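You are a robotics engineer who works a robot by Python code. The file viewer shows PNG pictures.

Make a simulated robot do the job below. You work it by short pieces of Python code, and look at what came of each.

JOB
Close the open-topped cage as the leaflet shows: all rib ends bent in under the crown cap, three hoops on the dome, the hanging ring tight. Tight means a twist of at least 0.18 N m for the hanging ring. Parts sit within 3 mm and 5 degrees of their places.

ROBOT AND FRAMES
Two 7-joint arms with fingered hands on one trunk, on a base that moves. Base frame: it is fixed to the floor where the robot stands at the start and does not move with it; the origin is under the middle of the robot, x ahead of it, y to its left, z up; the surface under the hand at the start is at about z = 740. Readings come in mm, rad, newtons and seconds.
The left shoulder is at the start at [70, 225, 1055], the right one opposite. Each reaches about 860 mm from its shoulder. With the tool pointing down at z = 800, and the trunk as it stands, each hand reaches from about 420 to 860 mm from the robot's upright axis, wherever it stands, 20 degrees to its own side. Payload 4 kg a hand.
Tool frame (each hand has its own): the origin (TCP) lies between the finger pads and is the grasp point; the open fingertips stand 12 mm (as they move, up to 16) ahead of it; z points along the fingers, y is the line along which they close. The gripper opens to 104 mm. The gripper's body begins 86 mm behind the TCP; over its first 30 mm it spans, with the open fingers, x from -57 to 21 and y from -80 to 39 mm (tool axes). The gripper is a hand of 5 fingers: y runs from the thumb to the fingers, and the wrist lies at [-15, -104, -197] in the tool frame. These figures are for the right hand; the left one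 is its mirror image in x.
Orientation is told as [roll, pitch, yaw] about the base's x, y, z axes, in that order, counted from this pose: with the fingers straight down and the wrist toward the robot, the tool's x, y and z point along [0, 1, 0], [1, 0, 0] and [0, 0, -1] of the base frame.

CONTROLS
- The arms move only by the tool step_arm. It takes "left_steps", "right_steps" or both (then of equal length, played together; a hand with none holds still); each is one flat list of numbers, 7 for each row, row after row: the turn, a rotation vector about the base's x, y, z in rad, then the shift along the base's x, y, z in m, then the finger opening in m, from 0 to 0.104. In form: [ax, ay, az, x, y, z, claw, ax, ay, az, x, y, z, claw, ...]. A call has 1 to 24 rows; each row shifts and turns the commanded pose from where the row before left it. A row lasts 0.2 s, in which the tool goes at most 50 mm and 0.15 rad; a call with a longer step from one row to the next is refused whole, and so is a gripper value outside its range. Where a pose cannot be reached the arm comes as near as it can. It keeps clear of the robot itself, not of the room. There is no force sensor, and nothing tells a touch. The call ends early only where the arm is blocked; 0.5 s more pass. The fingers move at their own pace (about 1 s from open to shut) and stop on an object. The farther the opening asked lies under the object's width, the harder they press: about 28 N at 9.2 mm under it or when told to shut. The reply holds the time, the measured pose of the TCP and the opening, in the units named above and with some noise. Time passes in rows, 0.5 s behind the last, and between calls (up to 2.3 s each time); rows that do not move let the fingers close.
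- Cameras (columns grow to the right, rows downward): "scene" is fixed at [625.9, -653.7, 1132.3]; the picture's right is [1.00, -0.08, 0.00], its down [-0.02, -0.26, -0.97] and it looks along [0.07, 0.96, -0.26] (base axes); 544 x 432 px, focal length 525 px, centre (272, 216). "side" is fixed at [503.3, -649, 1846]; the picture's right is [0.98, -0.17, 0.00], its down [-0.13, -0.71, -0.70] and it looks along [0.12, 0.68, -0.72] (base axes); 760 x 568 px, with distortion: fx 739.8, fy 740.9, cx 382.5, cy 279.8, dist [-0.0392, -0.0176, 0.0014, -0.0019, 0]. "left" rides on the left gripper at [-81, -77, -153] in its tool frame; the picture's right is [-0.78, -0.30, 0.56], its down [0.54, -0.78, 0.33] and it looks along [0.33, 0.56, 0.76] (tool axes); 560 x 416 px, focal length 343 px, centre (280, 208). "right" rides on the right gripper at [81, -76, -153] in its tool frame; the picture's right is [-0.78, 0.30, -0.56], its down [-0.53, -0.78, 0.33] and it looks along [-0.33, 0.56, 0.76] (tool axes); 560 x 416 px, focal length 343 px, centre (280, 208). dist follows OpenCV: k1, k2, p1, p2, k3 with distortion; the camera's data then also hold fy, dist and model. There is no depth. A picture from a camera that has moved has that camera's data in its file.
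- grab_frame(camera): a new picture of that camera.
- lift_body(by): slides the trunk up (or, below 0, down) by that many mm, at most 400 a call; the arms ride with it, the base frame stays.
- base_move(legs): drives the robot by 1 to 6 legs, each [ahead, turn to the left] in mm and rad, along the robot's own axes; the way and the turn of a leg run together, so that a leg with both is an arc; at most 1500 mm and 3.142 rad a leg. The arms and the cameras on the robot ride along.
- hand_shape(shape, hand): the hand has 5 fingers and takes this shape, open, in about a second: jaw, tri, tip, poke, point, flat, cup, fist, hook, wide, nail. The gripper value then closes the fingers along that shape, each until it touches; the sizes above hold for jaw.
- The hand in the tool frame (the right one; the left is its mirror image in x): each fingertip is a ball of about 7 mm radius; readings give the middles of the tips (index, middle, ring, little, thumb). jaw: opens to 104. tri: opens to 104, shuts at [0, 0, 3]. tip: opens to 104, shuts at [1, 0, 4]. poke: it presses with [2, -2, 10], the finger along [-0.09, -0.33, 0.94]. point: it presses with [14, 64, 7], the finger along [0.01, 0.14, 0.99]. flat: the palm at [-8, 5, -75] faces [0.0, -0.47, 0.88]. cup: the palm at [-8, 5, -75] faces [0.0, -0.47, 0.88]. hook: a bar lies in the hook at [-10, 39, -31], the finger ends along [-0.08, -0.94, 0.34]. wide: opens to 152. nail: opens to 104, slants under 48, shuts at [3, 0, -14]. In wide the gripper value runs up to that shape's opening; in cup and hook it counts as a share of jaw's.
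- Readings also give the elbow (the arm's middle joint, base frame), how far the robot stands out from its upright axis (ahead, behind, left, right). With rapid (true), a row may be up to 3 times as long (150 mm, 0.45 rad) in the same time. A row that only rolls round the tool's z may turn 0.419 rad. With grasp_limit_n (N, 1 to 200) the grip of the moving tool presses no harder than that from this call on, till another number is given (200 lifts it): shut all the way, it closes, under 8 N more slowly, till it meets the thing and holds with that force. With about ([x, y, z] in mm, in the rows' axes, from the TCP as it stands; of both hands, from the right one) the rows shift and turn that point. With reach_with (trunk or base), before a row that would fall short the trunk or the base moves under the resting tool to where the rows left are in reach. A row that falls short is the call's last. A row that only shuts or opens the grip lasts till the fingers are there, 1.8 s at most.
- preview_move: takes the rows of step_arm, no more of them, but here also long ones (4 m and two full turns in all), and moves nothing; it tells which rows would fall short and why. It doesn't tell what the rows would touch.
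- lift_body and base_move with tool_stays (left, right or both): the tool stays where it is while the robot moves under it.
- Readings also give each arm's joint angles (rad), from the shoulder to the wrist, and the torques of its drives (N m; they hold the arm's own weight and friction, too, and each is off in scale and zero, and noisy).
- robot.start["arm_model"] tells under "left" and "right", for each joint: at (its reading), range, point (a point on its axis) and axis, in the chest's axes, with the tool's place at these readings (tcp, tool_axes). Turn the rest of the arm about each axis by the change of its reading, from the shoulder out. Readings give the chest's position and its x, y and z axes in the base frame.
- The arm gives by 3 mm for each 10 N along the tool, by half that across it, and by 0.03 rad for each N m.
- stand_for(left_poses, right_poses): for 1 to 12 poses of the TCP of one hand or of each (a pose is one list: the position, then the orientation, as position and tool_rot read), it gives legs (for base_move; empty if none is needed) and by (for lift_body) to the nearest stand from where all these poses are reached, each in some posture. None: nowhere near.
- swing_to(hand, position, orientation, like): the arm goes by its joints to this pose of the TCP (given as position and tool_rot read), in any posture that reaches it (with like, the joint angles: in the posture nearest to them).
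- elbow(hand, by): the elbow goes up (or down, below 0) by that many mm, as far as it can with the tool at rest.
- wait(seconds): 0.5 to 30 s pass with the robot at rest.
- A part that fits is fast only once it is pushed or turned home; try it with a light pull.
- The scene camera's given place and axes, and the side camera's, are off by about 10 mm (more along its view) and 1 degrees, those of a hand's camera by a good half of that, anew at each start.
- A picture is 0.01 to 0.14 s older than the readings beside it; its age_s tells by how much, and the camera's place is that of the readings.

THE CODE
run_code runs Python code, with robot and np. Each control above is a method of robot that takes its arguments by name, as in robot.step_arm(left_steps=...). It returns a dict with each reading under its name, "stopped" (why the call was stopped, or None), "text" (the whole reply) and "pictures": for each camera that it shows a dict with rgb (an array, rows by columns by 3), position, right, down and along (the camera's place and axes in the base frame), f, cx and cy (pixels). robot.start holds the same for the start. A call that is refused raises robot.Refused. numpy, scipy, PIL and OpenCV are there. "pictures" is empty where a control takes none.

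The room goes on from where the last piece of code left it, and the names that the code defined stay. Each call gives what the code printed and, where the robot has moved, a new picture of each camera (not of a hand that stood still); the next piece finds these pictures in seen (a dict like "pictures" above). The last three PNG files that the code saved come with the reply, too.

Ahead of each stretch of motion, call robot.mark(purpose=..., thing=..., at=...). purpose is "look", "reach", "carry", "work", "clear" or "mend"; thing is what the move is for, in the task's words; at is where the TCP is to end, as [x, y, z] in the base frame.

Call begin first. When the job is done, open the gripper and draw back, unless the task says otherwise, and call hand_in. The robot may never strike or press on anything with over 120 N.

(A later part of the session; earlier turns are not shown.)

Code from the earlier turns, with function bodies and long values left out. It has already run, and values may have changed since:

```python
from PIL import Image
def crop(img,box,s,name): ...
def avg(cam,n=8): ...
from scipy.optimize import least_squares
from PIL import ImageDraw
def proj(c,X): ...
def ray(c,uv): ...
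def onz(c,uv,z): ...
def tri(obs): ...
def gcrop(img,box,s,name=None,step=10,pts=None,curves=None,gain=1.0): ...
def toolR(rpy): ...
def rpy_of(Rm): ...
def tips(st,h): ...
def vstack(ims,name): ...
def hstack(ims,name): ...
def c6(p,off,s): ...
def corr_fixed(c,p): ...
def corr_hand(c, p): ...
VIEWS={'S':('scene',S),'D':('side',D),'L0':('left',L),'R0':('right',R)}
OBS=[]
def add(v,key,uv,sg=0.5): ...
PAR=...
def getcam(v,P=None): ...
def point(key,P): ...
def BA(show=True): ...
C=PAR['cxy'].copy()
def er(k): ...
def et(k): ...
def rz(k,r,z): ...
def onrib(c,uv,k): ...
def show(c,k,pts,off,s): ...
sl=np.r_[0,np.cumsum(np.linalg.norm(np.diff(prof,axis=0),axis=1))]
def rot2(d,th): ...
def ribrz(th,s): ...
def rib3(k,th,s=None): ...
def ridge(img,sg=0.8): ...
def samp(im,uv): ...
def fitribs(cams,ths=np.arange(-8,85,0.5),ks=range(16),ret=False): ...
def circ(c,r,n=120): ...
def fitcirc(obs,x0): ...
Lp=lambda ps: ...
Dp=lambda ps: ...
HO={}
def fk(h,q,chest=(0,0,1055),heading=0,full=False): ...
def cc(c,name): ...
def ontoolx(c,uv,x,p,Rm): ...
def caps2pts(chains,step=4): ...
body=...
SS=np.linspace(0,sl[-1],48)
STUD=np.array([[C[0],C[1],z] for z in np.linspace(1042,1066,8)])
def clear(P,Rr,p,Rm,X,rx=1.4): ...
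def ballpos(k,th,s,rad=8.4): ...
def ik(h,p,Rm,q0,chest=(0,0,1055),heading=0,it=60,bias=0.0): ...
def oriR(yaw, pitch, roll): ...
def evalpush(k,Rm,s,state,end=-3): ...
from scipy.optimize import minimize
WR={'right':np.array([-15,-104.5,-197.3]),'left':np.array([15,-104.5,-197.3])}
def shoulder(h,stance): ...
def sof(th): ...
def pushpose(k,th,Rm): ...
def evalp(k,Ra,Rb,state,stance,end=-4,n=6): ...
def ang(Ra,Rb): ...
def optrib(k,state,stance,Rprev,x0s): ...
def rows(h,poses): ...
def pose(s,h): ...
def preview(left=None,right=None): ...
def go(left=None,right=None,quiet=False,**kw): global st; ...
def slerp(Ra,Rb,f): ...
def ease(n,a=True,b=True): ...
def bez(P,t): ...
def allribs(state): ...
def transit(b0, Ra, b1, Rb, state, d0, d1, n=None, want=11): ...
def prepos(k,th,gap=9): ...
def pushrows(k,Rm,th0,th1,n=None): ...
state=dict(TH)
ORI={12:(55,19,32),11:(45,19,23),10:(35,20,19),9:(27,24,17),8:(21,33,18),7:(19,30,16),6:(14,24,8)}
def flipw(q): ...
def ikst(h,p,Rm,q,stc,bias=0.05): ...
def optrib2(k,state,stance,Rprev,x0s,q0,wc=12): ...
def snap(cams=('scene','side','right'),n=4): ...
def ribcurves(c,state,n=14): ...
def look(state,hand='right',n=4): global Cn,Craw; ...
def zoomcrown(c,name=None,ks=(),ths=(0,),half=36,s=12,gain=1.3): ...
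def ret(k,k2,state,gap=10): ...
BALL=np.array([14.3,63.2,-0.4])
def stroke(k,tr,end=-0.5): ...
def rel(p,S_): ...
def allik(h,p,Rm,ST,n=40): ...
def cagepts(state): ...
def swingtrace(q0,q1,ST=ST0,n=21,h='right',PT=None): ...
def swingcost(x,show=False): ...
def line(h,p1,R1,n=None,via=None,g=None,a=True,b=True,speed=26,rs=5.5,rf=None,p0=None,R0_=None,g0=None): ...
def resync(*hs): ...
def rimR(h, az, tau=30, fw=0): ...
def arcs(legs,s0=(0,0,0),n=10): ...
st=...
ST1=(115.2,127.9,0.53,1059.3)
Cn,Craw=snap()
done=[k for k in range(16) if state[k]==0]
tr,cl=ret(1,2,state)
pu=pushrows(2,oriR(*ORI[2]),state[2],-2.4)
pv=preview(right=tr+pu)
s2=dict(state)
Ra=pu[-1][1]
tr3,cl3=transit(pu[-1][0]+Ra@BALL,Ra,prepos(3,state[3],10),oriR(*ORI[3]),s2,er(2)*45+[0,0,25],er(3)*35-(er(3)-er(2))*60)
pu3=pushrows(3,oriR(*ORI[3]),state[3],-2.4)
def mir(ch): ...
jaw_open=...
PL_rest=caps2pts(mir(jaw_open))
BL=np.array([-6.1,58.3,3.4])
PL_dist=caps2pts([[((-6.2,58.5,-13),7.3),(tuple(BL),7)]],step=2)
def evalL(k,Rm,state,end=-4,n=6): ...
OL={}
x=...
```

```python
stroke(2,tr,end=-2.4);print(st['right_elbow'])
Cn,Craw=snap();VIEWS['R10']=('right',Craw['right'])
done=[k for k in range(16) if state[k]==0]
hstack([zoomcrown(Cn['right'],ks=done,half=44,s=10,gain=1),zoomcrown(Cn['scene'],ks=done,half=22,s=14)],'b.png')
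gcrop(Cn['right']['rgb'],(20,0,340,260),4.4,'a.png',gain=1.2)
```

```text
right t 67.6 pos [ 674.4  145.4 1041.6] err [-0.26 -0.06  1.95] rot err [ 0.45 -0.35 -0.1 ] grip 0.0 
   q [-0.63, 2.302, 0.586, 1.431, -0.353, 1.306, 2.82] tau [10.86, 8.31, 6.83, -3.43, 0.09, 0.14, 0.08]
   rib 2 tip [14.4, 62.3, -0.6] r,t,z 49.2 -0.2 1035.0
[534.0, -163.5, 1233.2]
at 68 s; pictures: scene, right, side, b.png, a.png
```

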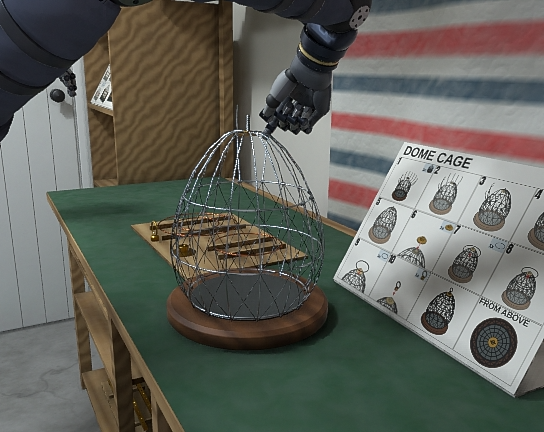

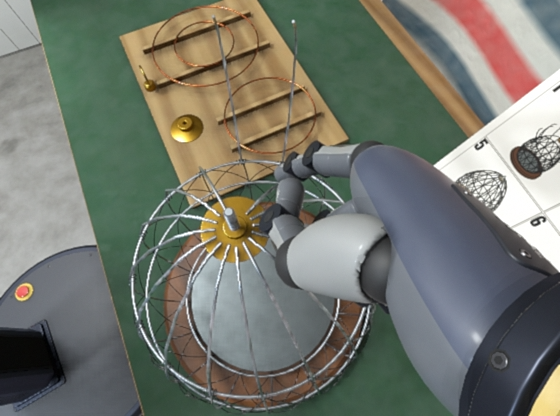

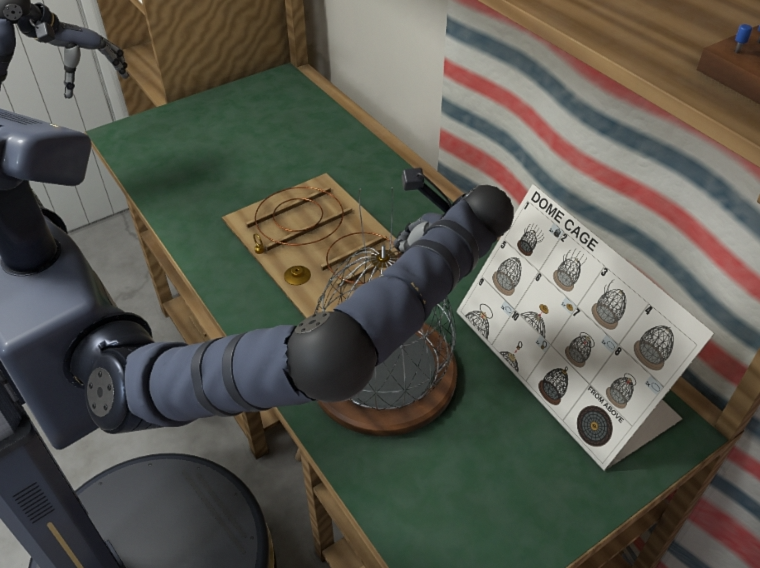

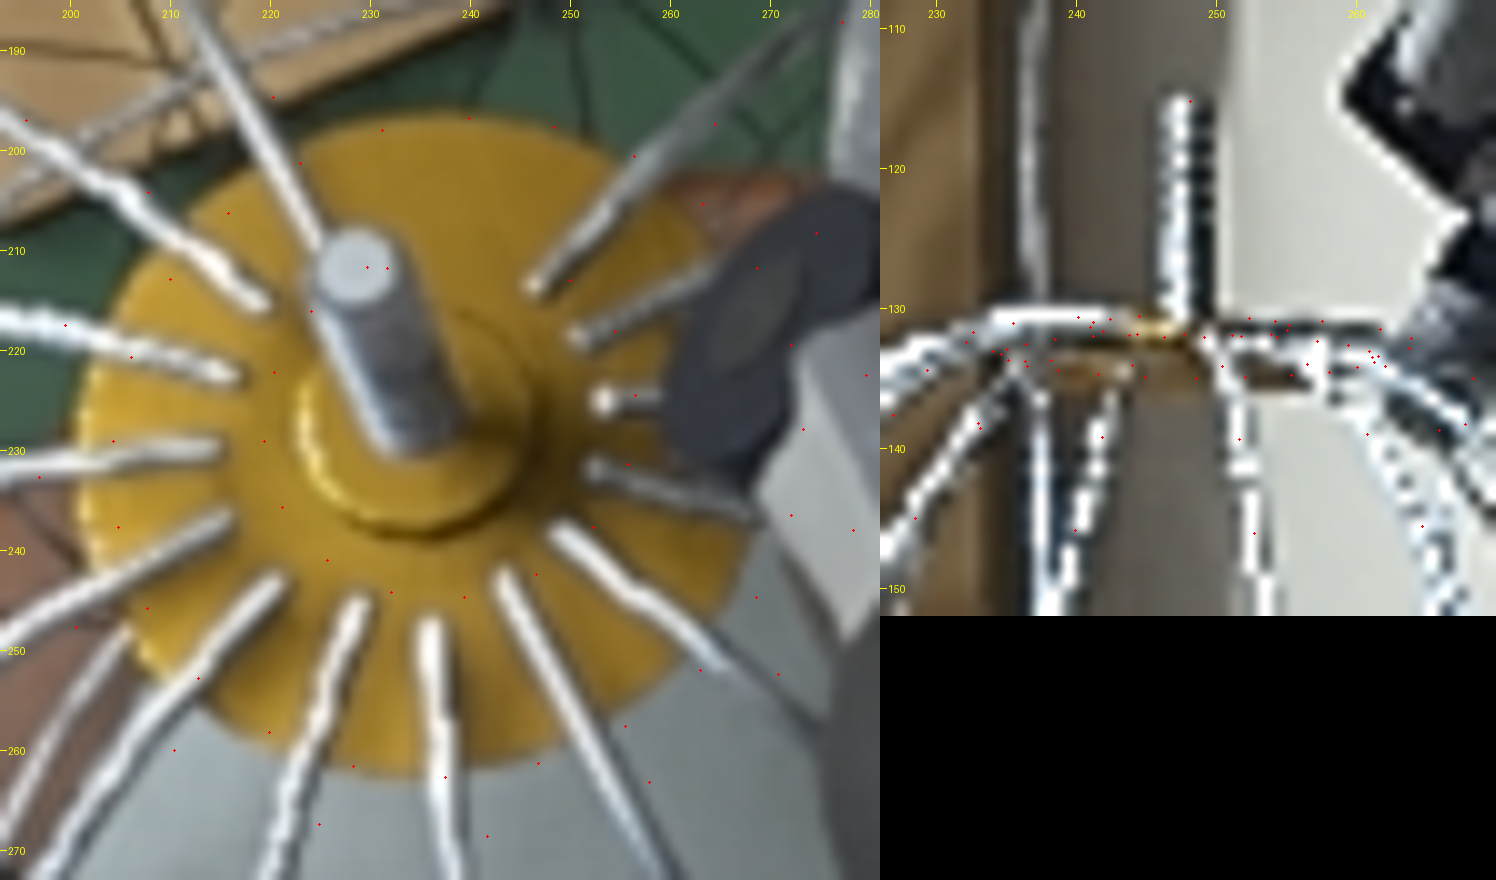

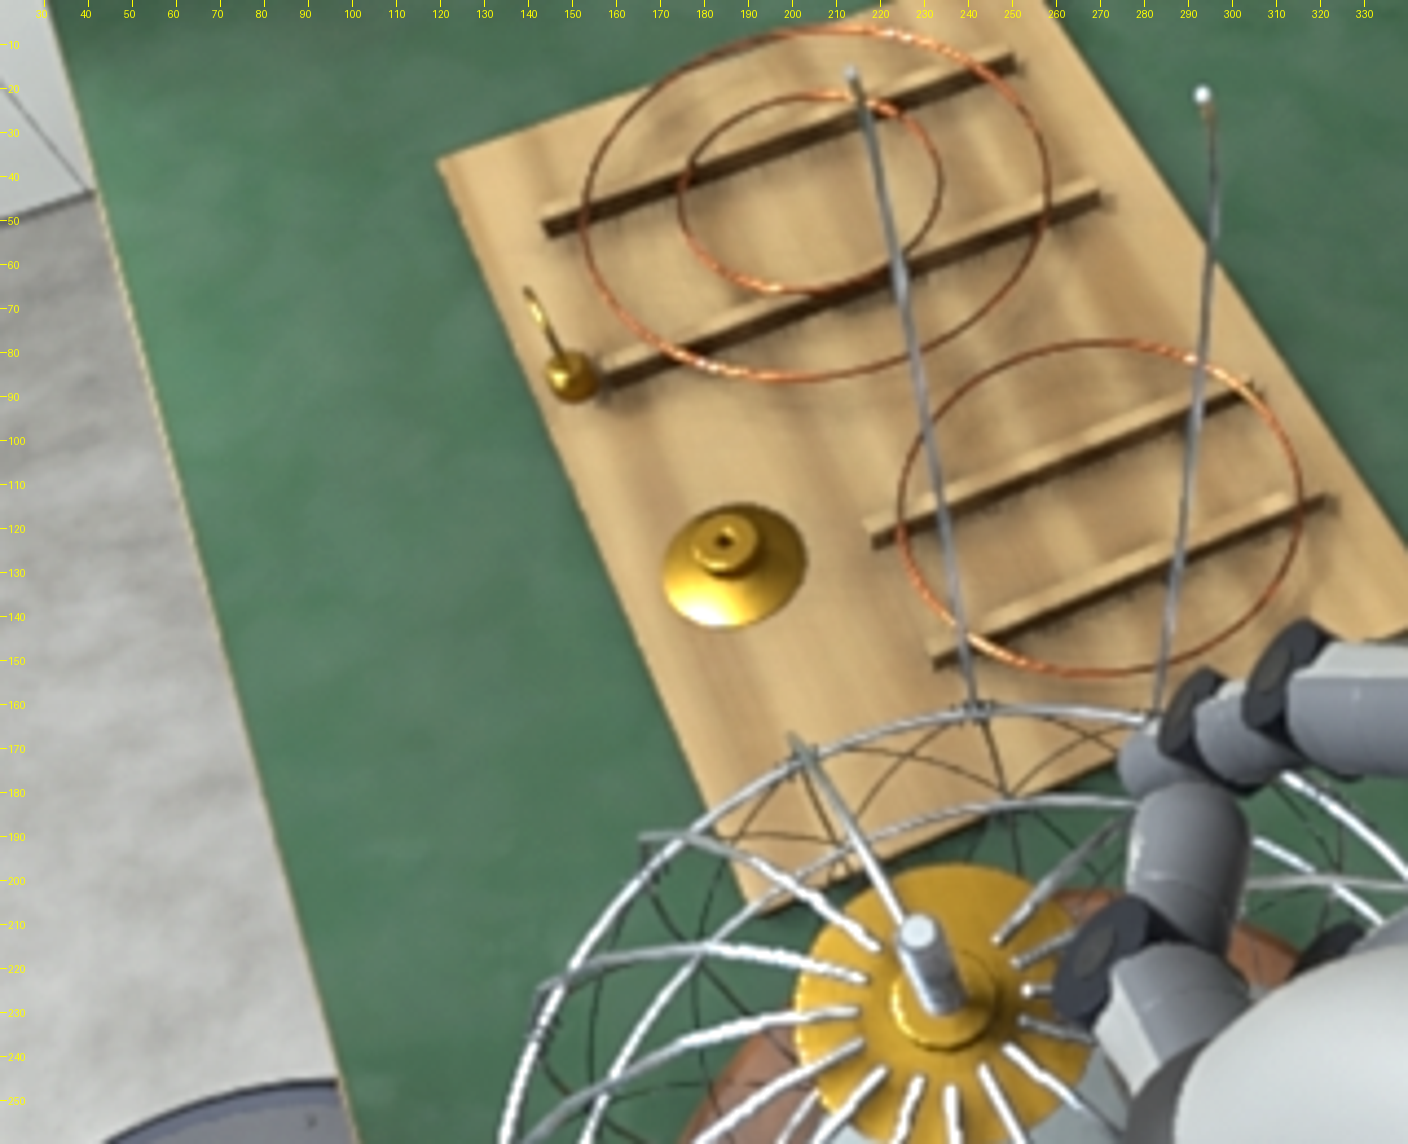

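```python
print(list(VIEWS))
ims=[]
for v in['R1','R2','R3','R4','R5','R6','R7','R8','R9','R10']:
    c=getcam(v);u=proj(c,[*C,1068.4])[0];box=(int(u[0])-14,int(u[1])-14,int(u[0])+14,int(u[1])+14)
    im=gcrop(c['rgb'],box,10,None,step=5,pts=[u]);ImageDraw.Draw(im).text((200,260),v,fill=(255,0,0));ims.append(im);print(v,u,box)
hstack(ims[:5],'t1.png');hstack(ims[5:],'t2.png');vstack([Image.open('t1.png'),Image.open('t2.png')],'a.png')
import os;os.remove('t1.png');os.remove('t2.png')
gcrop(VIEWS['L1'][1]['rgb'],(380,0,560,190),6,'b.png',gain=1.2)
gcrop(VIEWS['R9'][1]['rgb'],(40,0,340,230),5,'c.png',gain=1.2)
```

```text
['S', 'D', 'L0', 'R0', 'R1', 'R2', 'R3', 'R4', 'R5', 'R6', 'L1', 'R7', 'R8', 'R9', 'R10']
R1 [242.65   9.07] (228, -5, 256, 23)
R2 [276.63  80.55] (262, 66, 290, 94)
R3 [267.25  64.16] (253, 50, 281, 78)
R4 [312.69 100.92] (298, 86, 326, 114)
R5 [252.69  91.81] (238, 77, 266, 105)
R6 [95.94 30.86] (81, 16, 109, 44)
R7 [222.97  94.92] (208, 80, 236, 108)
R8 [207.74 117.58] (193, 103, 221, 131)
R9 [218.52 188.32] (204, 174, 232, 202)
R10 [231.73 211.89] (217, 197, 245, 225)
at 68 s; pictures: a.png, b.png, c.png
```

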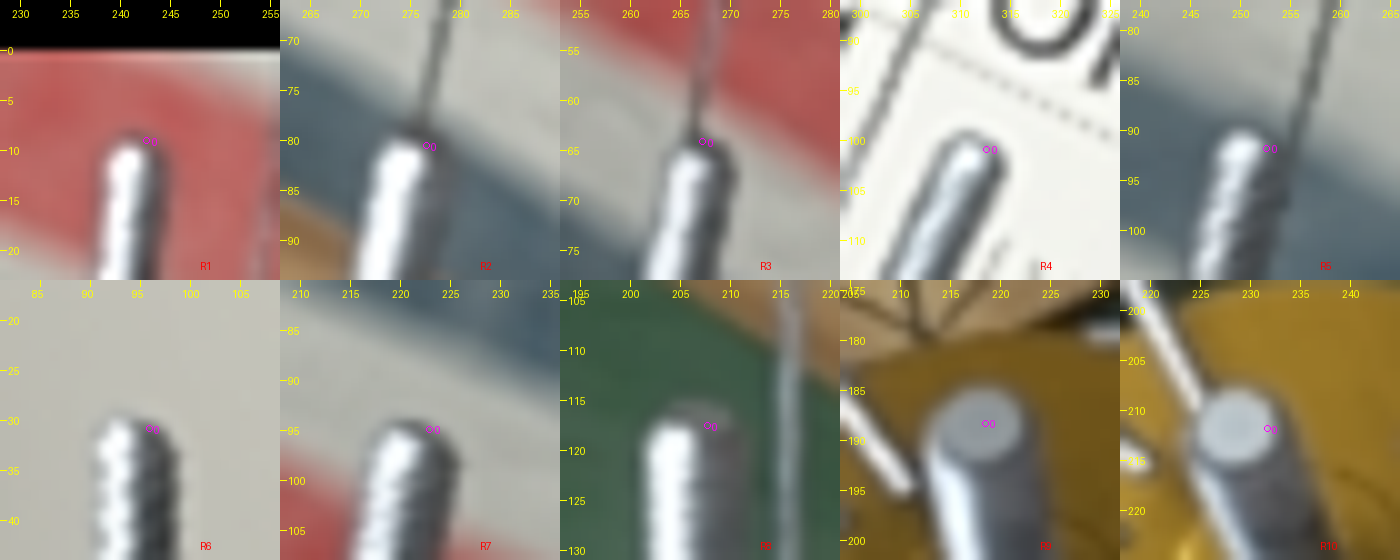

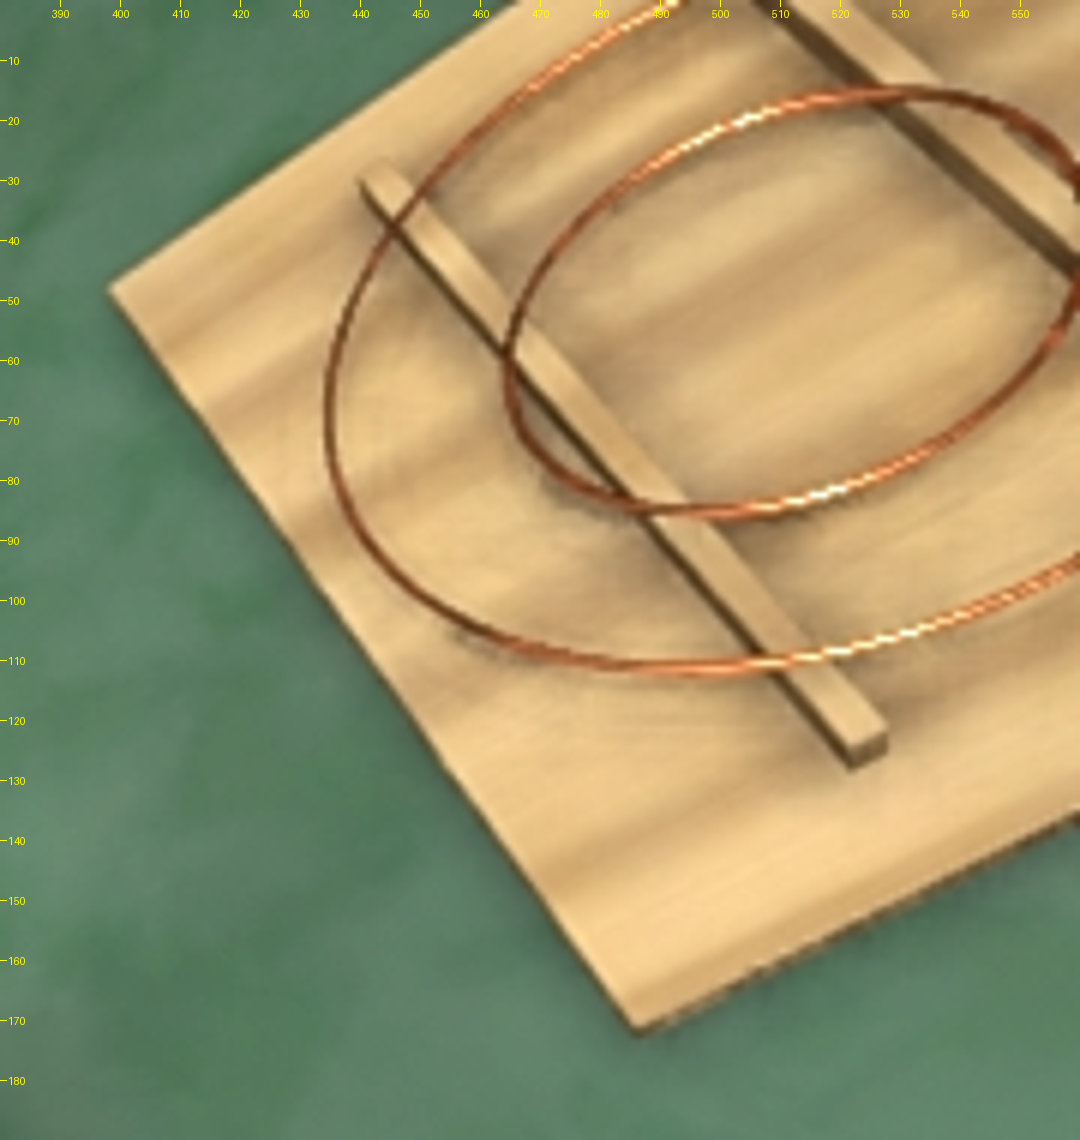

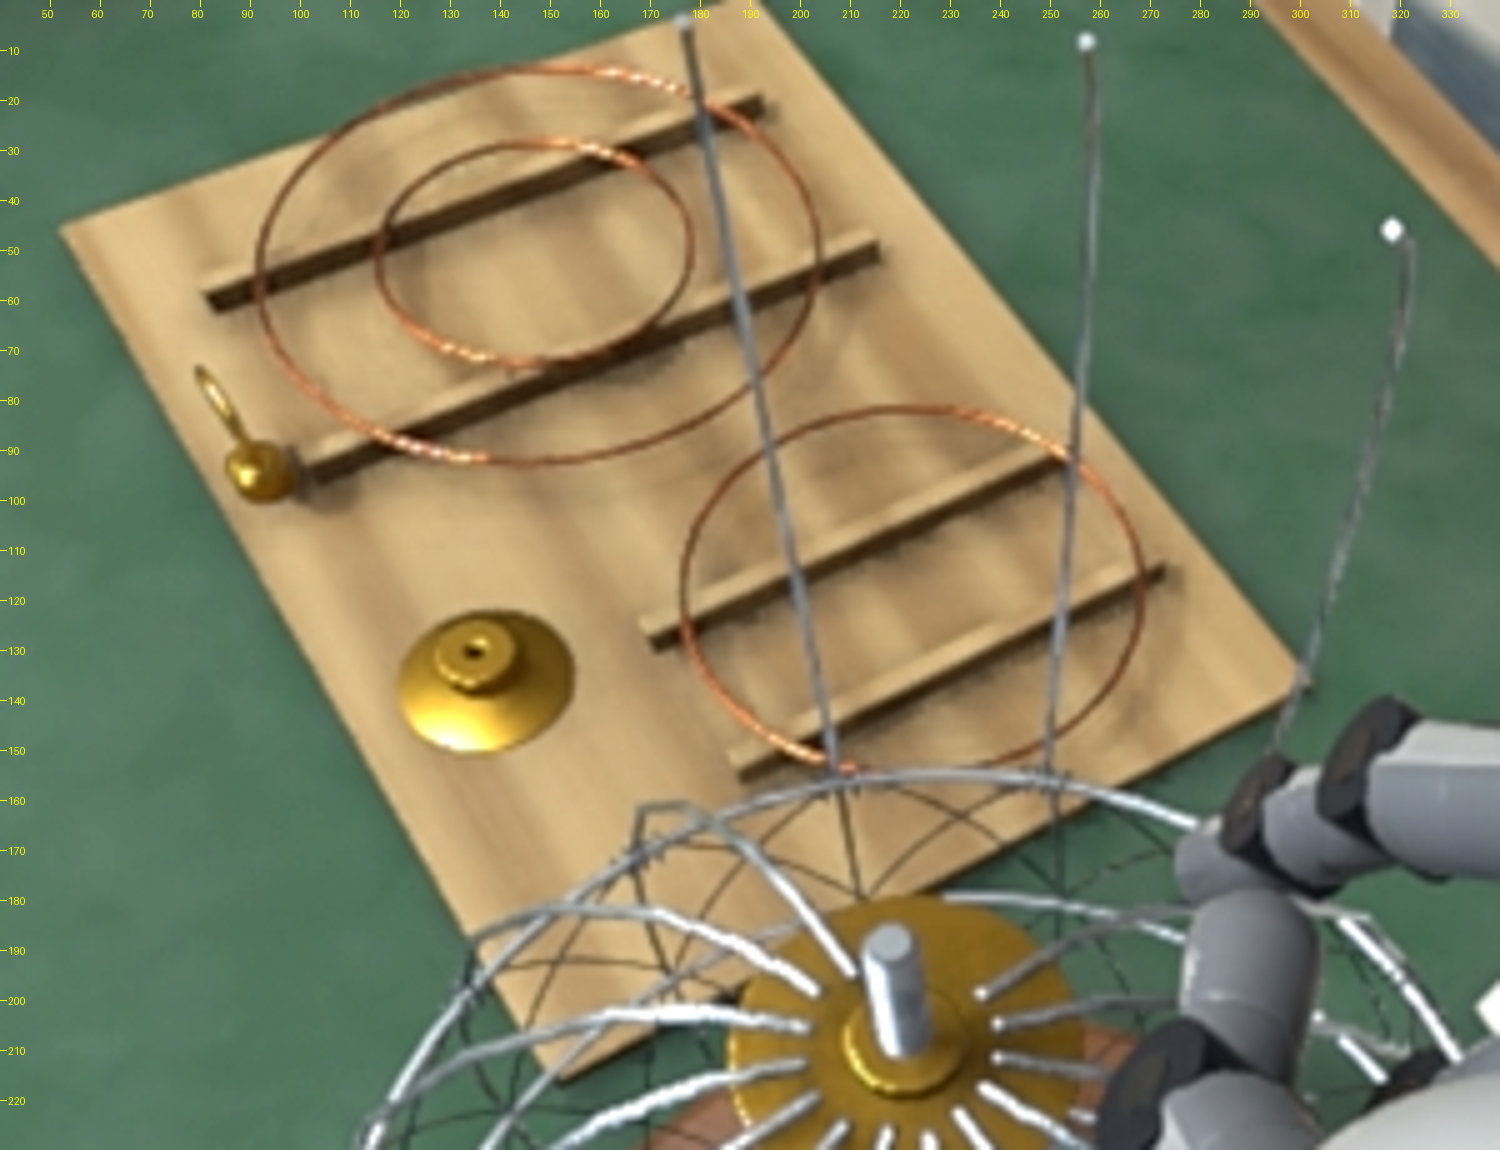

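```python
for v,uv in dict(R1=(241.3,9.3),R2=(275.2,80.3),R3=(266.7,64.7),R4=(311.6,100.3),R5=(251.4,91.1),R6=(94.1,30.5),R7=(221.7,95.0),R8=(206.8,116.5),R9=(218.1,188.3),R10=(228.5,211.5)).items(): add(v,('axis','stud'),uv,0.5)
add('L1',('free','B2'),c6((108,289),(380,0),6));add('L1',('free','B3'),c6((636,1030),(380,0),6),.7);add('S',('free','B3'),(130.8,225.5),.7)
add('R9',('free','B3'),c6((59,229),(40,0),5));add('R10',('free','B3'),c6((436,160),(20,0),4.4))
add('R9',('free','cap'),c6((476,652),(40,0),5));add('R10',('free','cap'),c6((725,540),(20,0),4.4))
add('R9',('free','B4'),c6((562,1078),(40,0),5),1);add('L0',('free','B4'),(488.8,132.3));add('R10',('free','B4'),c6((758,913),(20,0),4.4),1)
for k,p in {3:(1050,778),4:(838,782),5:(640,855),6:(470,990)}.items(): add('R9',('top',k),c6(p,(40,0),5),1)
for k,p in {4:(977,710),5:(805,755)}.items(): add('R10',('top',k),c6(p,(20,0),4.4),1)
for n in HO: PAR['h_'+n]=np.array([HO[n][0],HO[n][1],HO[n][3]])
PAR['hz']=np.array([764.])
def curve(key,t,P):
    if key in('top','mid','bot'): c,r=np.r_[P['cxy'],P[key][1]],P[key][0]
    elif key.startswith('h_'): c,r=np.r_[P[key][:2],P['hz']],P[key][2]
    return c+r*np.stack([np.cos(t),np.sin(t),0*t],1)
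def wirepts(c,fn,ts,w=4.0,copper=False,mask=None):
    uv=proj(c,fn(ts));tg=proj(c,fn(ts+1e-3))-uv;tg/=np.linalg.norm(tg,axis=1)[:,None];nr=np.stack([-tg[:,1],tg[:,0]],1)
    off=np.linspace(-w,w,33);img=c['rgb'].astype(float);Hh,Ww=img.shape[:2];out=[]
    for i in range(len(ts)):
        if not(w+2<uv[i,0]<Ww-w-2 and w+2<uv[i,1]<Hh-w-2):continue
        if mask is not None and mask(uv[i]):continue
        pr=np.mean([np.stack([samp(img[...,ch],uv[i]+tg[i]*a+off[:,None]*nr[i]) for ch in range(3)],1) for a in(-1,0,1)],0)
        a,b=pr[:3].mean(0),pr[-3:].mean(0);d=pr-(a+(b-a)*np.linspace(0,1,33)[:,None])
        if copper: m=np.maximum(0,np.linalg.norm(d,axis=1))
        else: m=np.linalg.norm(d,axis=1)
        if m.max()<18 or np.linalg.norm(a-b)>0.55*m.max():continue
        j=m.argmax()
        if j<7 or j>25:continue
        if copper and pr[j,0]<1.3*pr[j,1]:continue
        ww=np.maximum(0,m-0.3*m.max());x=(ww*off).sum()/ww.sum();sd=np.sqrt((ww*(off-x)**2).sum()/ww.sum())
        if sd>0.33*w:continue
        out.append((ts[i],*(uv[i]+x*nr[i]),*nr[i]))
    return np.array(out).reshape(-1,5)
def handmask(name):
    if name=='right':return lambda u:(u[0]>250 and u[1]>130)
    if name=='left':return lambda u:(u[0]<285 and u[1]>135 and u[1]<230) or (u[1]>230 and u[1]-230>(u[0]-200)*1.0)
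    return None
CO={}
def collect(views,keys):
    for v in views:
        c=getcam(v);nm=VIEWS[v][0]
        for key in keys:
            o=wirepts(c,lambda t:curve(key,t,PAR),np.linspace(0,2*np.pi,90,endpoint=False),w=3.2 if nm in('scene','side') else 4.5,copper=key[0]=='h',mask=handmask(nm))
            if len(o)>5:CO[v,key]=o
def BA(show=True):
    for v,key,uv,sg in OBS:
        if key[0]=='free' and 'f_'+key[1] not in PAR:
            PAR['f_'+key[1]]=tri([(getcam(v2),uv2) for v2,k2,uv2,_ in OBS if k2==key])[0]
    for v,(n,c) in VIEWS.items():
        if n in('left','right') and 'e_'+v not in PAR: PAR['e_'+v]=np.zeros(6)
    keys=list(PAR);sz=[len(PAR[k]) for k in keys]
    def unpack(x):
        o={};i=0
        for k,s in zip(keys,sz):o[k]=x[i:i+s];i+=s
        return o
    byv={}
    for o in OBS:byv.setdefault(o[0],[]).append(o)
    order=[o for v in byv for o in byv[v]]
    def res(x):
        P=unpack(x);cams={v:getcam(v,P) for v in VIEWS};r=[]
        for v,os_ in byv.items():
            r.append(((proj(cams[v],np.array([point(o[1],P) for o in os_]))-np.array([o[2] for o in os_]))/np.array([o[3] for o in os_])[:,None]).ravel())
        for (v,key),o in CO.items():r.append(((proj(cams[v],curve(key,o[:,0],P))-o[:,1:3])*o[:,3:5]).sum(1)/0.7)
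        for c in('scene','side'):r.append(P[c]/np.array([10,10,10,.015,.015,.015]))
        for c in('left','right'):r.append(P[c]/np.array([5,5,5,.008,.008,.008]))
        for k in P:
            if k.startswith('e_'):r.append(P[k]/np.array([.5,.5,.5,.002,.002,.002]))
        return np.concatenate(r)
    x0=np.concatenate([PAR[k] for k in keys])
    s=least_squares(res,x0,loss='soft_l1',f_scale=1.2,x_scale='jac',max_nfev=15)
    PAR.update(unpack(s.x))
    cov=np.linalg.pinv(s.jac.T@s.jac);sd=unpack(np.sqrt(np.diag(cov)))
    if show:
        for k in keys:
            if not k.startswith('e_'):print(k,np.round(PAR[k],3).tolist(),np.round(sd[k],2).tolist())
            else:print(k,PAR[k][:3].round(1),(PAR[k][3:]*1000).round(1),end='; ')
        r=res(s.x)
        for i,(v,key,uv,sg) in enumerate(order):
            if np.abs(r[2*i:2*i+2]).max()>2.5:print('out',v,key,r[2*i:2*i+2]*sg)
        print('rms',np.sqrt(np.mean(r**2)),len(r))
BA(False)
collect(list(VIEWS),['top','mid','h_big','h_mid','h_small']);print({k:len(v) for k,v in CO.items()})
BA()
```

```text
code46:71: RuntimeWarning: invalid value encountered in sqrt
  cov=np.linalg.pinv(s.jac.T@s.jac);sd=unpack(np.sqrt(np.diag(cov)))
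{('S', 'top'): 59, ('S', 'mid'): 50, ('S', 'h_mid'): 18, ('D', 'top'): 49, ('D', 'mid'): 55, ('D', 'h_big'): 10, ('D', 'h_mid'): 27, ('D', 'h_small'): 6, ('L0', 'mid'): 14, ('L0', 'h_mid'): 25, ('R0', 'top'): 38, ('R0', 'mid'): 49, ('R1', 'top'): 48, ('R1', 'mid'): 32, ('R1', 'h_big'): 9, ('R1', 'h_mid'): 23, ('R2', 'top'): 28, ('R2', 'mid'): 32, ('R2', 'h_big'): 9, ('R2', 'h_mid'): 23, ('R3', 'top'): 33, ('R3', 'mid'): 28, ('R3', 'h_big'): 10, ('R3', 'h_mid'): 19, ('R4', 'top'): 28, ('R4', 'mid'): 36, ('R4', 'h_mid'): 29, ('R5', 'top'): 30, ('R5', 'mid'): 26, ('R5', 'h_big'): 8, ('R5', 'h_mid'): 27, ('R6', 'top'): 43, ('R6', 'mid'): 40, ('R6', 'h_big'): 6, ('R6', 'h_mid'): 14, ('R7', 'top'): 32, ('R7', 'mid'): 24, ('R7', 'h_big'): 17, ('R7', 'h_mid'): 7, ('R8', 'top'): 30, ('R8', 'mid'): 21, ('R8', 'h_big'): 7, ('R8', 'h_mid'): 9, ('R9', 'top'): 40, ('R9', 'mid'): 35, ('R9', 'h_big'): 15, ('R9', 'h_mid'): 27, ('R10', 'top'): 37, ('R10', 'mid'): 29, ('R10', 'h_big'): 12, ('R10', 'h_mid'): 24, ('R10', 'h_small'): 11}
cxy [651.505, 169.511] [0.48, 0.44]
ph [6.245] [0.11]
top [100.838, 945.056] [0.2, 0.55]
mid [121.793, 857.516] [0.23, 0.67]
bot [100.573, 778.108] [0.61, 1.01]
stud [1068.895] [0.52]
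disc [1041.172] [0.8]
scene [-0.103, 9.566, 2.328, -0.007, -0.014, 0.001] [1.47, 1.82, 1.05, 0.0, 0.0, 0.0]
side [-1.689, 4.363, -1.083, 0.003, -0.001, -0.004] [2.05, 1.68, 2.26, 0.0, 0.0, 0.0]
left [-4.773, -1.978, 8.927, -0.001, -0.003, 0.004] [0.87, 0.99, 1.11, 0.0, 0.0, 0.0]
right [6.799, 2.158, -10.932, 0.007, -0.008, 0.008] [0.51, 0.55, 0.57, 0.0, 0.0, 0.0]
f_lbl [822.056, 295.681, 743.764] [1.29, 1.11, 1.53]
f_lbr [979.711, -93.368, 743.215] [1.62, 1.53, 1.66]
f_ltl [958.809, 348.595, 1005.306] [1.68, 2.49, 1.39]
f_B1 [790.461, 420.179, 749.531] [1.35, 1.33, 1.73]
f_B2 [624.762, 782.312, 745.792] [1.77, 2.27, 1.88]
f_cap [520.968, 447.229, 766.688] [0.69, 0.96, 1.22]
e_L0 [-0.1 -0.   0.1] [-0.4 -0.6  0.1]; e_R0 [-0.5  0.1 -0.1] [-0.2 -2.  -0.5]; h_big [534.055, 595.603, 83.246] [1.01, 1.21, 0.41]
h_mid [648.823, 475.308, 60.577] [0.74, 0.92, 0.2]
h_small [535.854, 596.09, 31.164] [8.9, 7.84, 11.25]
hz [764.173] [0.99]
f_B3 [368.688, 663.609, 748.763] [0.97, 1.53, 1.36]
f_B4 [539.99, 303.002, 747.346] [0.96, 0.88, 1.78]
e_R1 [ 0.1 -1.   0.3] [-0.7 -0.1 -1.1]; e_R2 [ 0.   0.1 -0.5] [-0.3  0.4  1.1]; e_R3 [-0.   0.  -0.7] [ 0.4 -2.3  0. ]; e_R4 [0.  0.2 0.3] [0.2 0.7 2.3]; e_R5 [-0.3  0.5 -0.2] [0.4 2.5 1.2]; e_R6 [ 0.2 -0.4  0. ] [ 0.3 -0.5 -1.2]; e_L1 [ 0.   0.  -0.1] [0.3 0.4 0.1]; e_R7 [ 0.1 -0.7  1.1] [ 1.  -0.7  0.2]; e_R8 [-0.1  0.1  0.4] [-0.3  0.4  0.5]; e_R9 [0.  0.2 0. ] [-0.4 -0.9 -0.4]; e_R10 [ 0.5  0.4 -0.4] [ 0.1  2.4 -1.2]; out S ('top', 6) [ 2.09 -0.59]
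out S ('free', 'B2') [-1.43 -0.06]
out D ('top', 0) [-1.84  1.71]
out D ('top', 15) [-1.67  0.01]
out R0 ('top', 8) [2.34 0.89]
rms 0.9821872261938811 1714
at 68 s; pictures: none, as the robot has not moved
```

```python
for n in HO: PAR['h_'+n]=np.array([HO[n][0],HO[n][1],HO[n][3]])
PAR['hz']=np.array([764.])
for it in range(2):
    CO.clear();collect(list(VIEWS),['top','mid','h_big','h_mid','h_small']);BA(it==1)
print({k:len(v) for k,v in CO.items() if k[1][0]=='h'})
c=getcam('R9');tt=np.linspace(0,6.28,40)
gcrop(c['rgb'],(40,0,340,230),5,'a.png',gain=1.2,curves=[proj(c,curve('h_'+n,tt,PAR)) for n in HO])
```

```text
cxy [651.683, 169.536] [0.44, 0.41]
ph [6.267] [0.11]
top [100.734, 944.957] [0.17, 0.52]
mid [121.69, 857.417] [0.2, 0.62]
bot [100.564, 778.0] [0.61, 0.96]
stud [1068.891] [0.5]
disc [1041.143] [0.78]
scene [-0.794, 9.59, 2.996, -0.008, -0.015, 0.0] [1.38, 1.69, 0.98, 0.0, 0.0, 0.0]
side [-0.27, 3.511, -0.718, 0.003, -0.001, -0.003] [1.67, 1.44, 2.02, 0.0, 0.0, 0.0]
left [-4.036, -2.555, 6.252, -0.003, -0.006, 0.004] [0.86, 0.83, 0.95, 0.0, 0.0, 0.0]
right [6.542, 1.975, -10.738, 0.007, -0.007, 0.007] [0.48, 0.52, 0.53, 0.0, 0.0, 0.0]
f_lbl [822.537, 296.032, 743.329] [1.2, 1.01, 1.4]
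f_lbr [980.206, -93.272, 743.067] [1.54, 1.48, 1.61]
f_ltl [959.187, 348.947, 1005.2] [1.56, 2.45, 1.37]
f_B1 [790.855, 421.037, 749.311] [1.19, 1.21, 1.62]
f_B2 [624.572, 783.355, 746.548] [1.79, 1.78, 1.9]
f_cap [521.128, 447.796, 765.781] [0.66, 0.89, 1.15]
e_L0 [-0.   0.   0.2] [-0.6 -0.8  0.9]; e_R0 [-0.3  0.   0.1] [ 0.1 -2.9 -0.2]; h_big [542.634, 623.792, 97.424] [0.68, 0.92, 0.19]
h_mid [661.499, 464.763, 76.017] [0.64, 0.71, 0.15]
h_small [539.815, 625.57, 54.796] [0.68, 0.94, 0.13]
hz [762.411] [0.85]
f_B3 [369.176, 663.38, 748.332] [0.87, 1.16, 1.16]
f_B4 [540.118, 302.994, 746.506] [0.97, 0.86, 1.79]
e_R1 [-0.2 -0.9  0.4] [-0.4  0.5 -0.2]; e_R2 [ 0.3  0.1 -0.4] [-0.1 -0.4 -0.8]; e_R3 [-0.4 -0.1 -0.6] [ 0.  -1.6  1.1]; e_R4 [0.2 0.2 0.2] [0.2 0.3 0.7]; e_R5 [ 0.   0.3 -0.2] [-0.2  1.8 -0.7]; e_R6 [-0.1 -0.3 -0.1] [ 0.2 -0.3  0.3]; e_L1 [-0.  -0.  -0.2] [ 0.5  0.5 -0.7]; e_R7 [-0.  -0.7  1.2] [0.6 0.2 1.5]; e_R8 [-0.   0.2  0.3] [0.3 0.3 0.7]; e_R9 [0.  0.2 0. ] [-0.3 -0.7 -0.7]; e_R10 [ 0.7  0.5 -0.4] [ 0.1  2.1 -1.1]; out S ('top', 6) [ 2.08 -0.62]
out S ('free', 'B2') [-1.82 -0.65]
out D ('top', 0) [-1.93  1.76]
out D ('top', 15) [-1.77  0.03]
out R0 ('top', 8) [2.43 0.87]
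rms 0.6115909813086862 2369
{('S', 'h_mid'): 19, ('D', 'h_big'): 36, ('D', 'h_mid'): 42, ('D', 'h_small'): 35, ('L0', 'h_big'): 43, ('L0', 'h_mid'): 67, ('L0', 'h_small'): 35, ('R1', 'h_big'): 16, ('R1', 'h_mid'): 23, ('R1', 'h_small'): 15, ('R2', 'h_big'): 22, ('R2', 'h_mid'): 36, ('R2', 'h_small'): 34, ('R3', 'h_big'): 15, ('R3', 'h_mid'): 32, ('R3', 'h_small'): 30, ('R4', 'h_big'): 8, ('R4', 'h_mid'): 36, ('R5', 'h_big'): 15, ('R5', 'h_mid'): 28, ('R5', 'h_small'): 15, ('R6', 'h_big'): 7, ('R6', 'h_mid'): 19, ('L1', 'h_big'): 33, ('L1', 'h_small'): 45, ('R7', 'h_big'): 21, ('R7', 'h_mid'): 25, ('R7', 'h_small'): 21, ('R8', 'h_big'): 15, ('R8', 'h_mid'): 17, ('R8', 'h_small'): 19, ('R9', 'h_big'): 38, ('R9', 'h_mid'): 36, ('R9', 'h_small'): 26, ('R10', 'h_big'): 40, ('R10', 'h_mid'): 32, ('R10', 'h_small'): 25}
at 68 s; pictures: a.png
```

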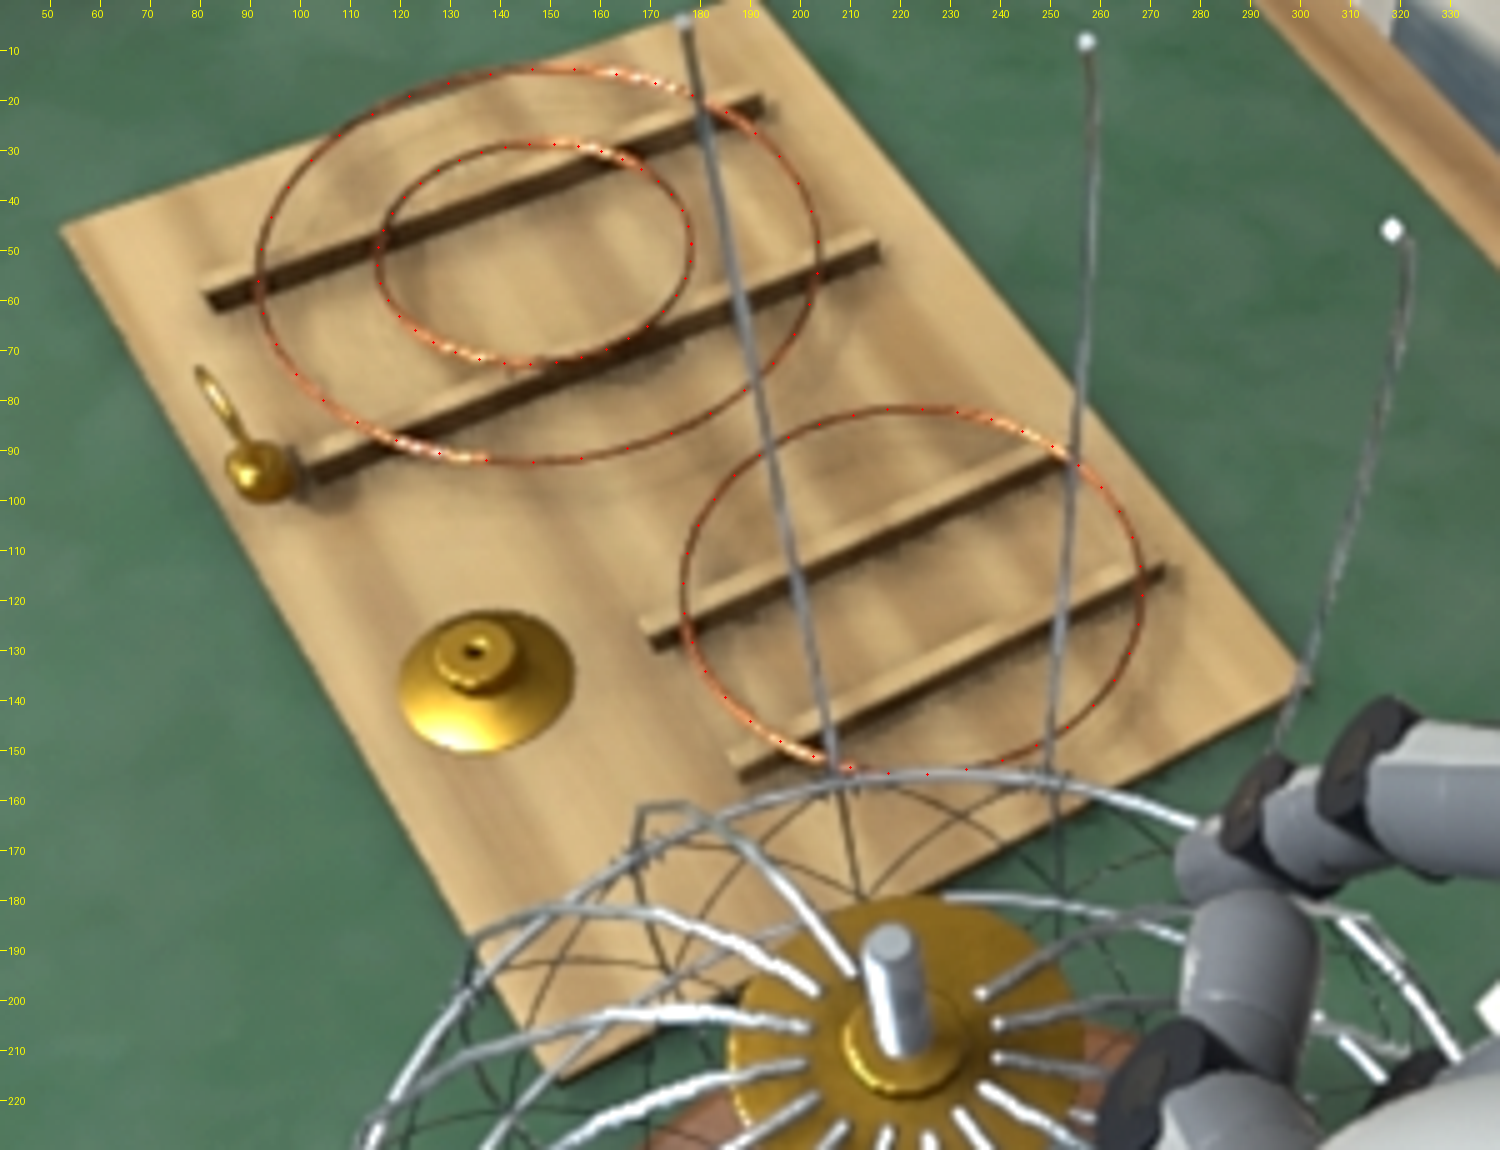

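```python
C=PAR['cxy'].copy();PH=PAR['ph'][0];STUD=np.array([[C[0],C[1],z] for z in np.linspace(1042,1066,8)]);XC=cagepts(state)
Sc,Dc=getcam('S'),getcam('D')
HC={n:np.r_[PAR['h_'+n][:2],PAR['hz']] for n in HO};HR={n:PAR['h_'+n][2] for n in HO}
qR=np.array(st['right_joint angles']);ST1=(*st['chest position'][:2],0.53,st['chest position'][2]);print(ST1)
qA=np.array([2.0,1.2,-1.7,1.8,-1.44,1.8,-0.84]);qB=np.array([2.0,1.2,-1.7,1.8,1.7,-1.8,2.3])
for z in(1059,1110,1160):
    ST=(115.2,127.9,0.53,z);print('trunk',z)
    for az in(-62,-72):
      for nm,c,r in(('big',HC['big'],97),('mid',HC['mid'],76),('cage big',np.r_[C,965],97),('over',np.r_[C,1095],76)):
        o_=[]
        for h,a,q0 in(('right',az,qA if c[2]>900 else np.array([1.4,-0.2,-1.6,0.7,-1.74,1.6,-0.64])),('left',az+180,np.array([1.8,0.1,-1.7,1.1,1.6,-1.6,2.3]))):
            Rm,o=rimR(h,a);p=c+o*r
            q,e1,e2,m=ikst(h,p,Rm,q0,ST,bias=0.15)
            o_.append((round(np.linalg.norm(p+Rm@WR[h]-shoulder(h,ST))),round(e1),float(m.min().round(2)),q.round(1).tolist()))
        print('  ',az,nm,o_)
```

```text
(114.4, 128.1, 0.53, 1059.3)
trunk 1059
   -62 big [(630, 0, 0.09, [1.4, -0.3, -1.6, 0.5, -1.7, 1.6, -0.7]), (552, 0, 0.59, [1.5, 0.7, -1.8, 1.2, 1.5, -1.4, 2.0])]
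   -62 mid [(579, 0, 0.5, [1.5, 0.2, -1.7, 1.0, -1.6, 1.5, -0.7]), (579, 0, 0.56, [1.5, 0.3, -1.8, 1.0, 1.6, -1.4, 2.3])]
   -62 cage big [(431, 0, 0.23, [2.2, 1.1, -1.9, 1.8, -1.4, 1.8, -0.9]), (552, 0, 0.22, [2.0, -0.1, -1.8, 1.2, 2.1, -1.6, 2.8])]
   -62 over [(482, 0, 0.11, [2.5, 0.9, -2.1, 1.6, -1.1, 1.9, -1.0]), (608, 0, 0.1, [2.2, -0.3, -1.8, 0.8, 2.2, -1.9, 2.6])]
   -72 big [(618, 0, 0.14, [1.5, -0.3, -1.7, 0.7, -1.6, 1.6, -0.4]), (570, 0, 0.61, [1.5, 0.7, -1.7, 1.1, 1.5, -1.4, 1.8])]
   -72 mid [(567, 0, 0.49, [1.5, 0.2, -1.7, 1.1, -1.6, 1.5, -0.5]), (593, 0, 0.57, [1.5, 0.2, -1.8, 0.9, 1.6, -1.4, 2.1])]
   -72 cage big [(413, 0, 0.21, [2.2, 1.1, -1.9, 1.9, -1.4, 1.8, -0.7]), (566, 0, 0.25, [2.0, -0.2, -1.8, 1.1, 2.0, -1.6, 2.6])]
   -72 over [(470, 0, 0.09, [2.5, 0.9, -2.1, 1.6, -1.1, 1.9, -0.7]), (618, 0, 0.07, [2.2, -0.3, -1.7, 0.7, 2.1, -1.9, 2.4])]
trunk 1110
   -62 big [(638, 0, 0.01, [1.3, -0.4, -1.6, 0.3, -1.8, 1.5, -0.8]), (561, 0, 0.67, [1.4, 0.7, -1.7, 1.1, 1.5, -1.3, 2.0])]
   -62 mid [(588, 0, 0.55, [1.4, 0.2, -1.7, 0.9, -1.7, 1.5, -0.7]), (587, 0, 0.61, [1.4, 0.2, -1.8, 0.9, 1.5, -1.4, 2.3])]
   -62 cage big [(418, 0, 0.3, [2.0, 1.1, -1.9, 1.8, -1.5, 1.7, -0.9]), (543, 0, 0.17, [1.9, -0.1, -1.8, 1.2, 2.0, -1.5, 2.8])]
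   -62 over [(457, 0, 0.16, [2.4, 1.0, -2.0, 1.7, -1.2, 1.8, -0.9]), (588, 0, 0.15, [2.2, -0.2, -1.8, 0.9, 2.2, -1.8, 2.7])]
   -72 big [(626, 0, 0.1, [1.3, -0.3, -1.6, 0.6, -1.8, 1.5, -0.5]), (579, 0, 0.68, [1.4, 0.6, -1.7, 1.0, 1.5, -1.3, 1.8])]
   -72 mid [(576, 0, 0.54, [1.4, 0.2, -1.7, 1.0, -1.7, 1.5, -0.5]), (601, 0, 0.59, [1.4, 0.2, -1.7, 0.8, 1.5, -1.4, 2.0])]
   -72 cage big [(400, 0, 0.28, [2.0, 1.2, -1.9, 1.9, -1.4, 1.7, -0.6]), (556, 0, 0.26, [1.9, -0.1, -1.8, 1.2, 1.9, -1.6, 2.6])]
   -72 over [(443, 0, 0.14, [2.4, 1.0, -2.0, 1.7, -1.2, 1.9, -0.7]), (598, 0, 0.13, [2.1, -0.3, -1.7, 0.9, 2.1, -1.8, 2.5])]
trunk 1160
   -62 big [(650, 40, 0.0, [1.3, -0.4, -1.6, 0.1, -1.8, 1.4, -0.9]), (574, 0, 0.75, [1.3, 0.7, -1.7, 1.0, 1.4, -1.3, 2.0])]
   -62 mid [(601, 0, 0.54, [1.3, 0.1, -1.6, 0.8, -1.8, 1.4, -0.8]), (600, 0, 0.59, [1.3, 0.2, -1.7, 0.8, 1.4, -1.3, 2.2])]
   -62 cage big [(412, 0, 0.38, [1.8, 1.2, -1.8, 1.9, -1.6, 1.6, -0.8]), (538, 0, 0.12, [1.8, -0.1, -1.8, 1.3, 1.9, -1.5, 2.9])]
   -62 over [(436, 0, 0.21, [2.2, 1.0, -1.9, 1.8, -1.3, 1.8, -0.9]), (573, 0, 0.18, [2.1, -0.2, -1.8, 1.1, 2.1, -1.7, 2.7])]
   -72 big [(638, 0, 0.0, [1.3, -0.4, -1.6, 0.3, -1.8, 1.4, -0.6]), (591, 0, 0.76, [1.3, 0.6, -1.7, 0.9, 1.5, -1.2, 1.7])]
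   -72 mid [(589, 0, 0.58, [1.3, 0.2, -1.6, 0.9, -1.8, 1.4, -0.5]), (614, 0, 0.54, [1.3, 0.1, -1.7, 0.7, 1.4, -1.3, 2.0])]
   -72 cage big [(393, 0, 0.36, [1.8, 1.2, -1.8, 1.9, -1.5, 1.6, -0.6]), (552, 0, 0.27, [1.8, -0.1, -1.8, 1.2, 1.8, -1.6, 2.7])]
   -72 over [(422, 0, 0.2, [2.3, 1.1, -2.0, 1.8, -1.3, 1.8, -0.6]), (583, 0, 0.17, [2.0, -0.2, -1.7, 1.0, 2.0, -1.7, 2.5])]
at 68 s; pictures: none, as the robot has not moved
```

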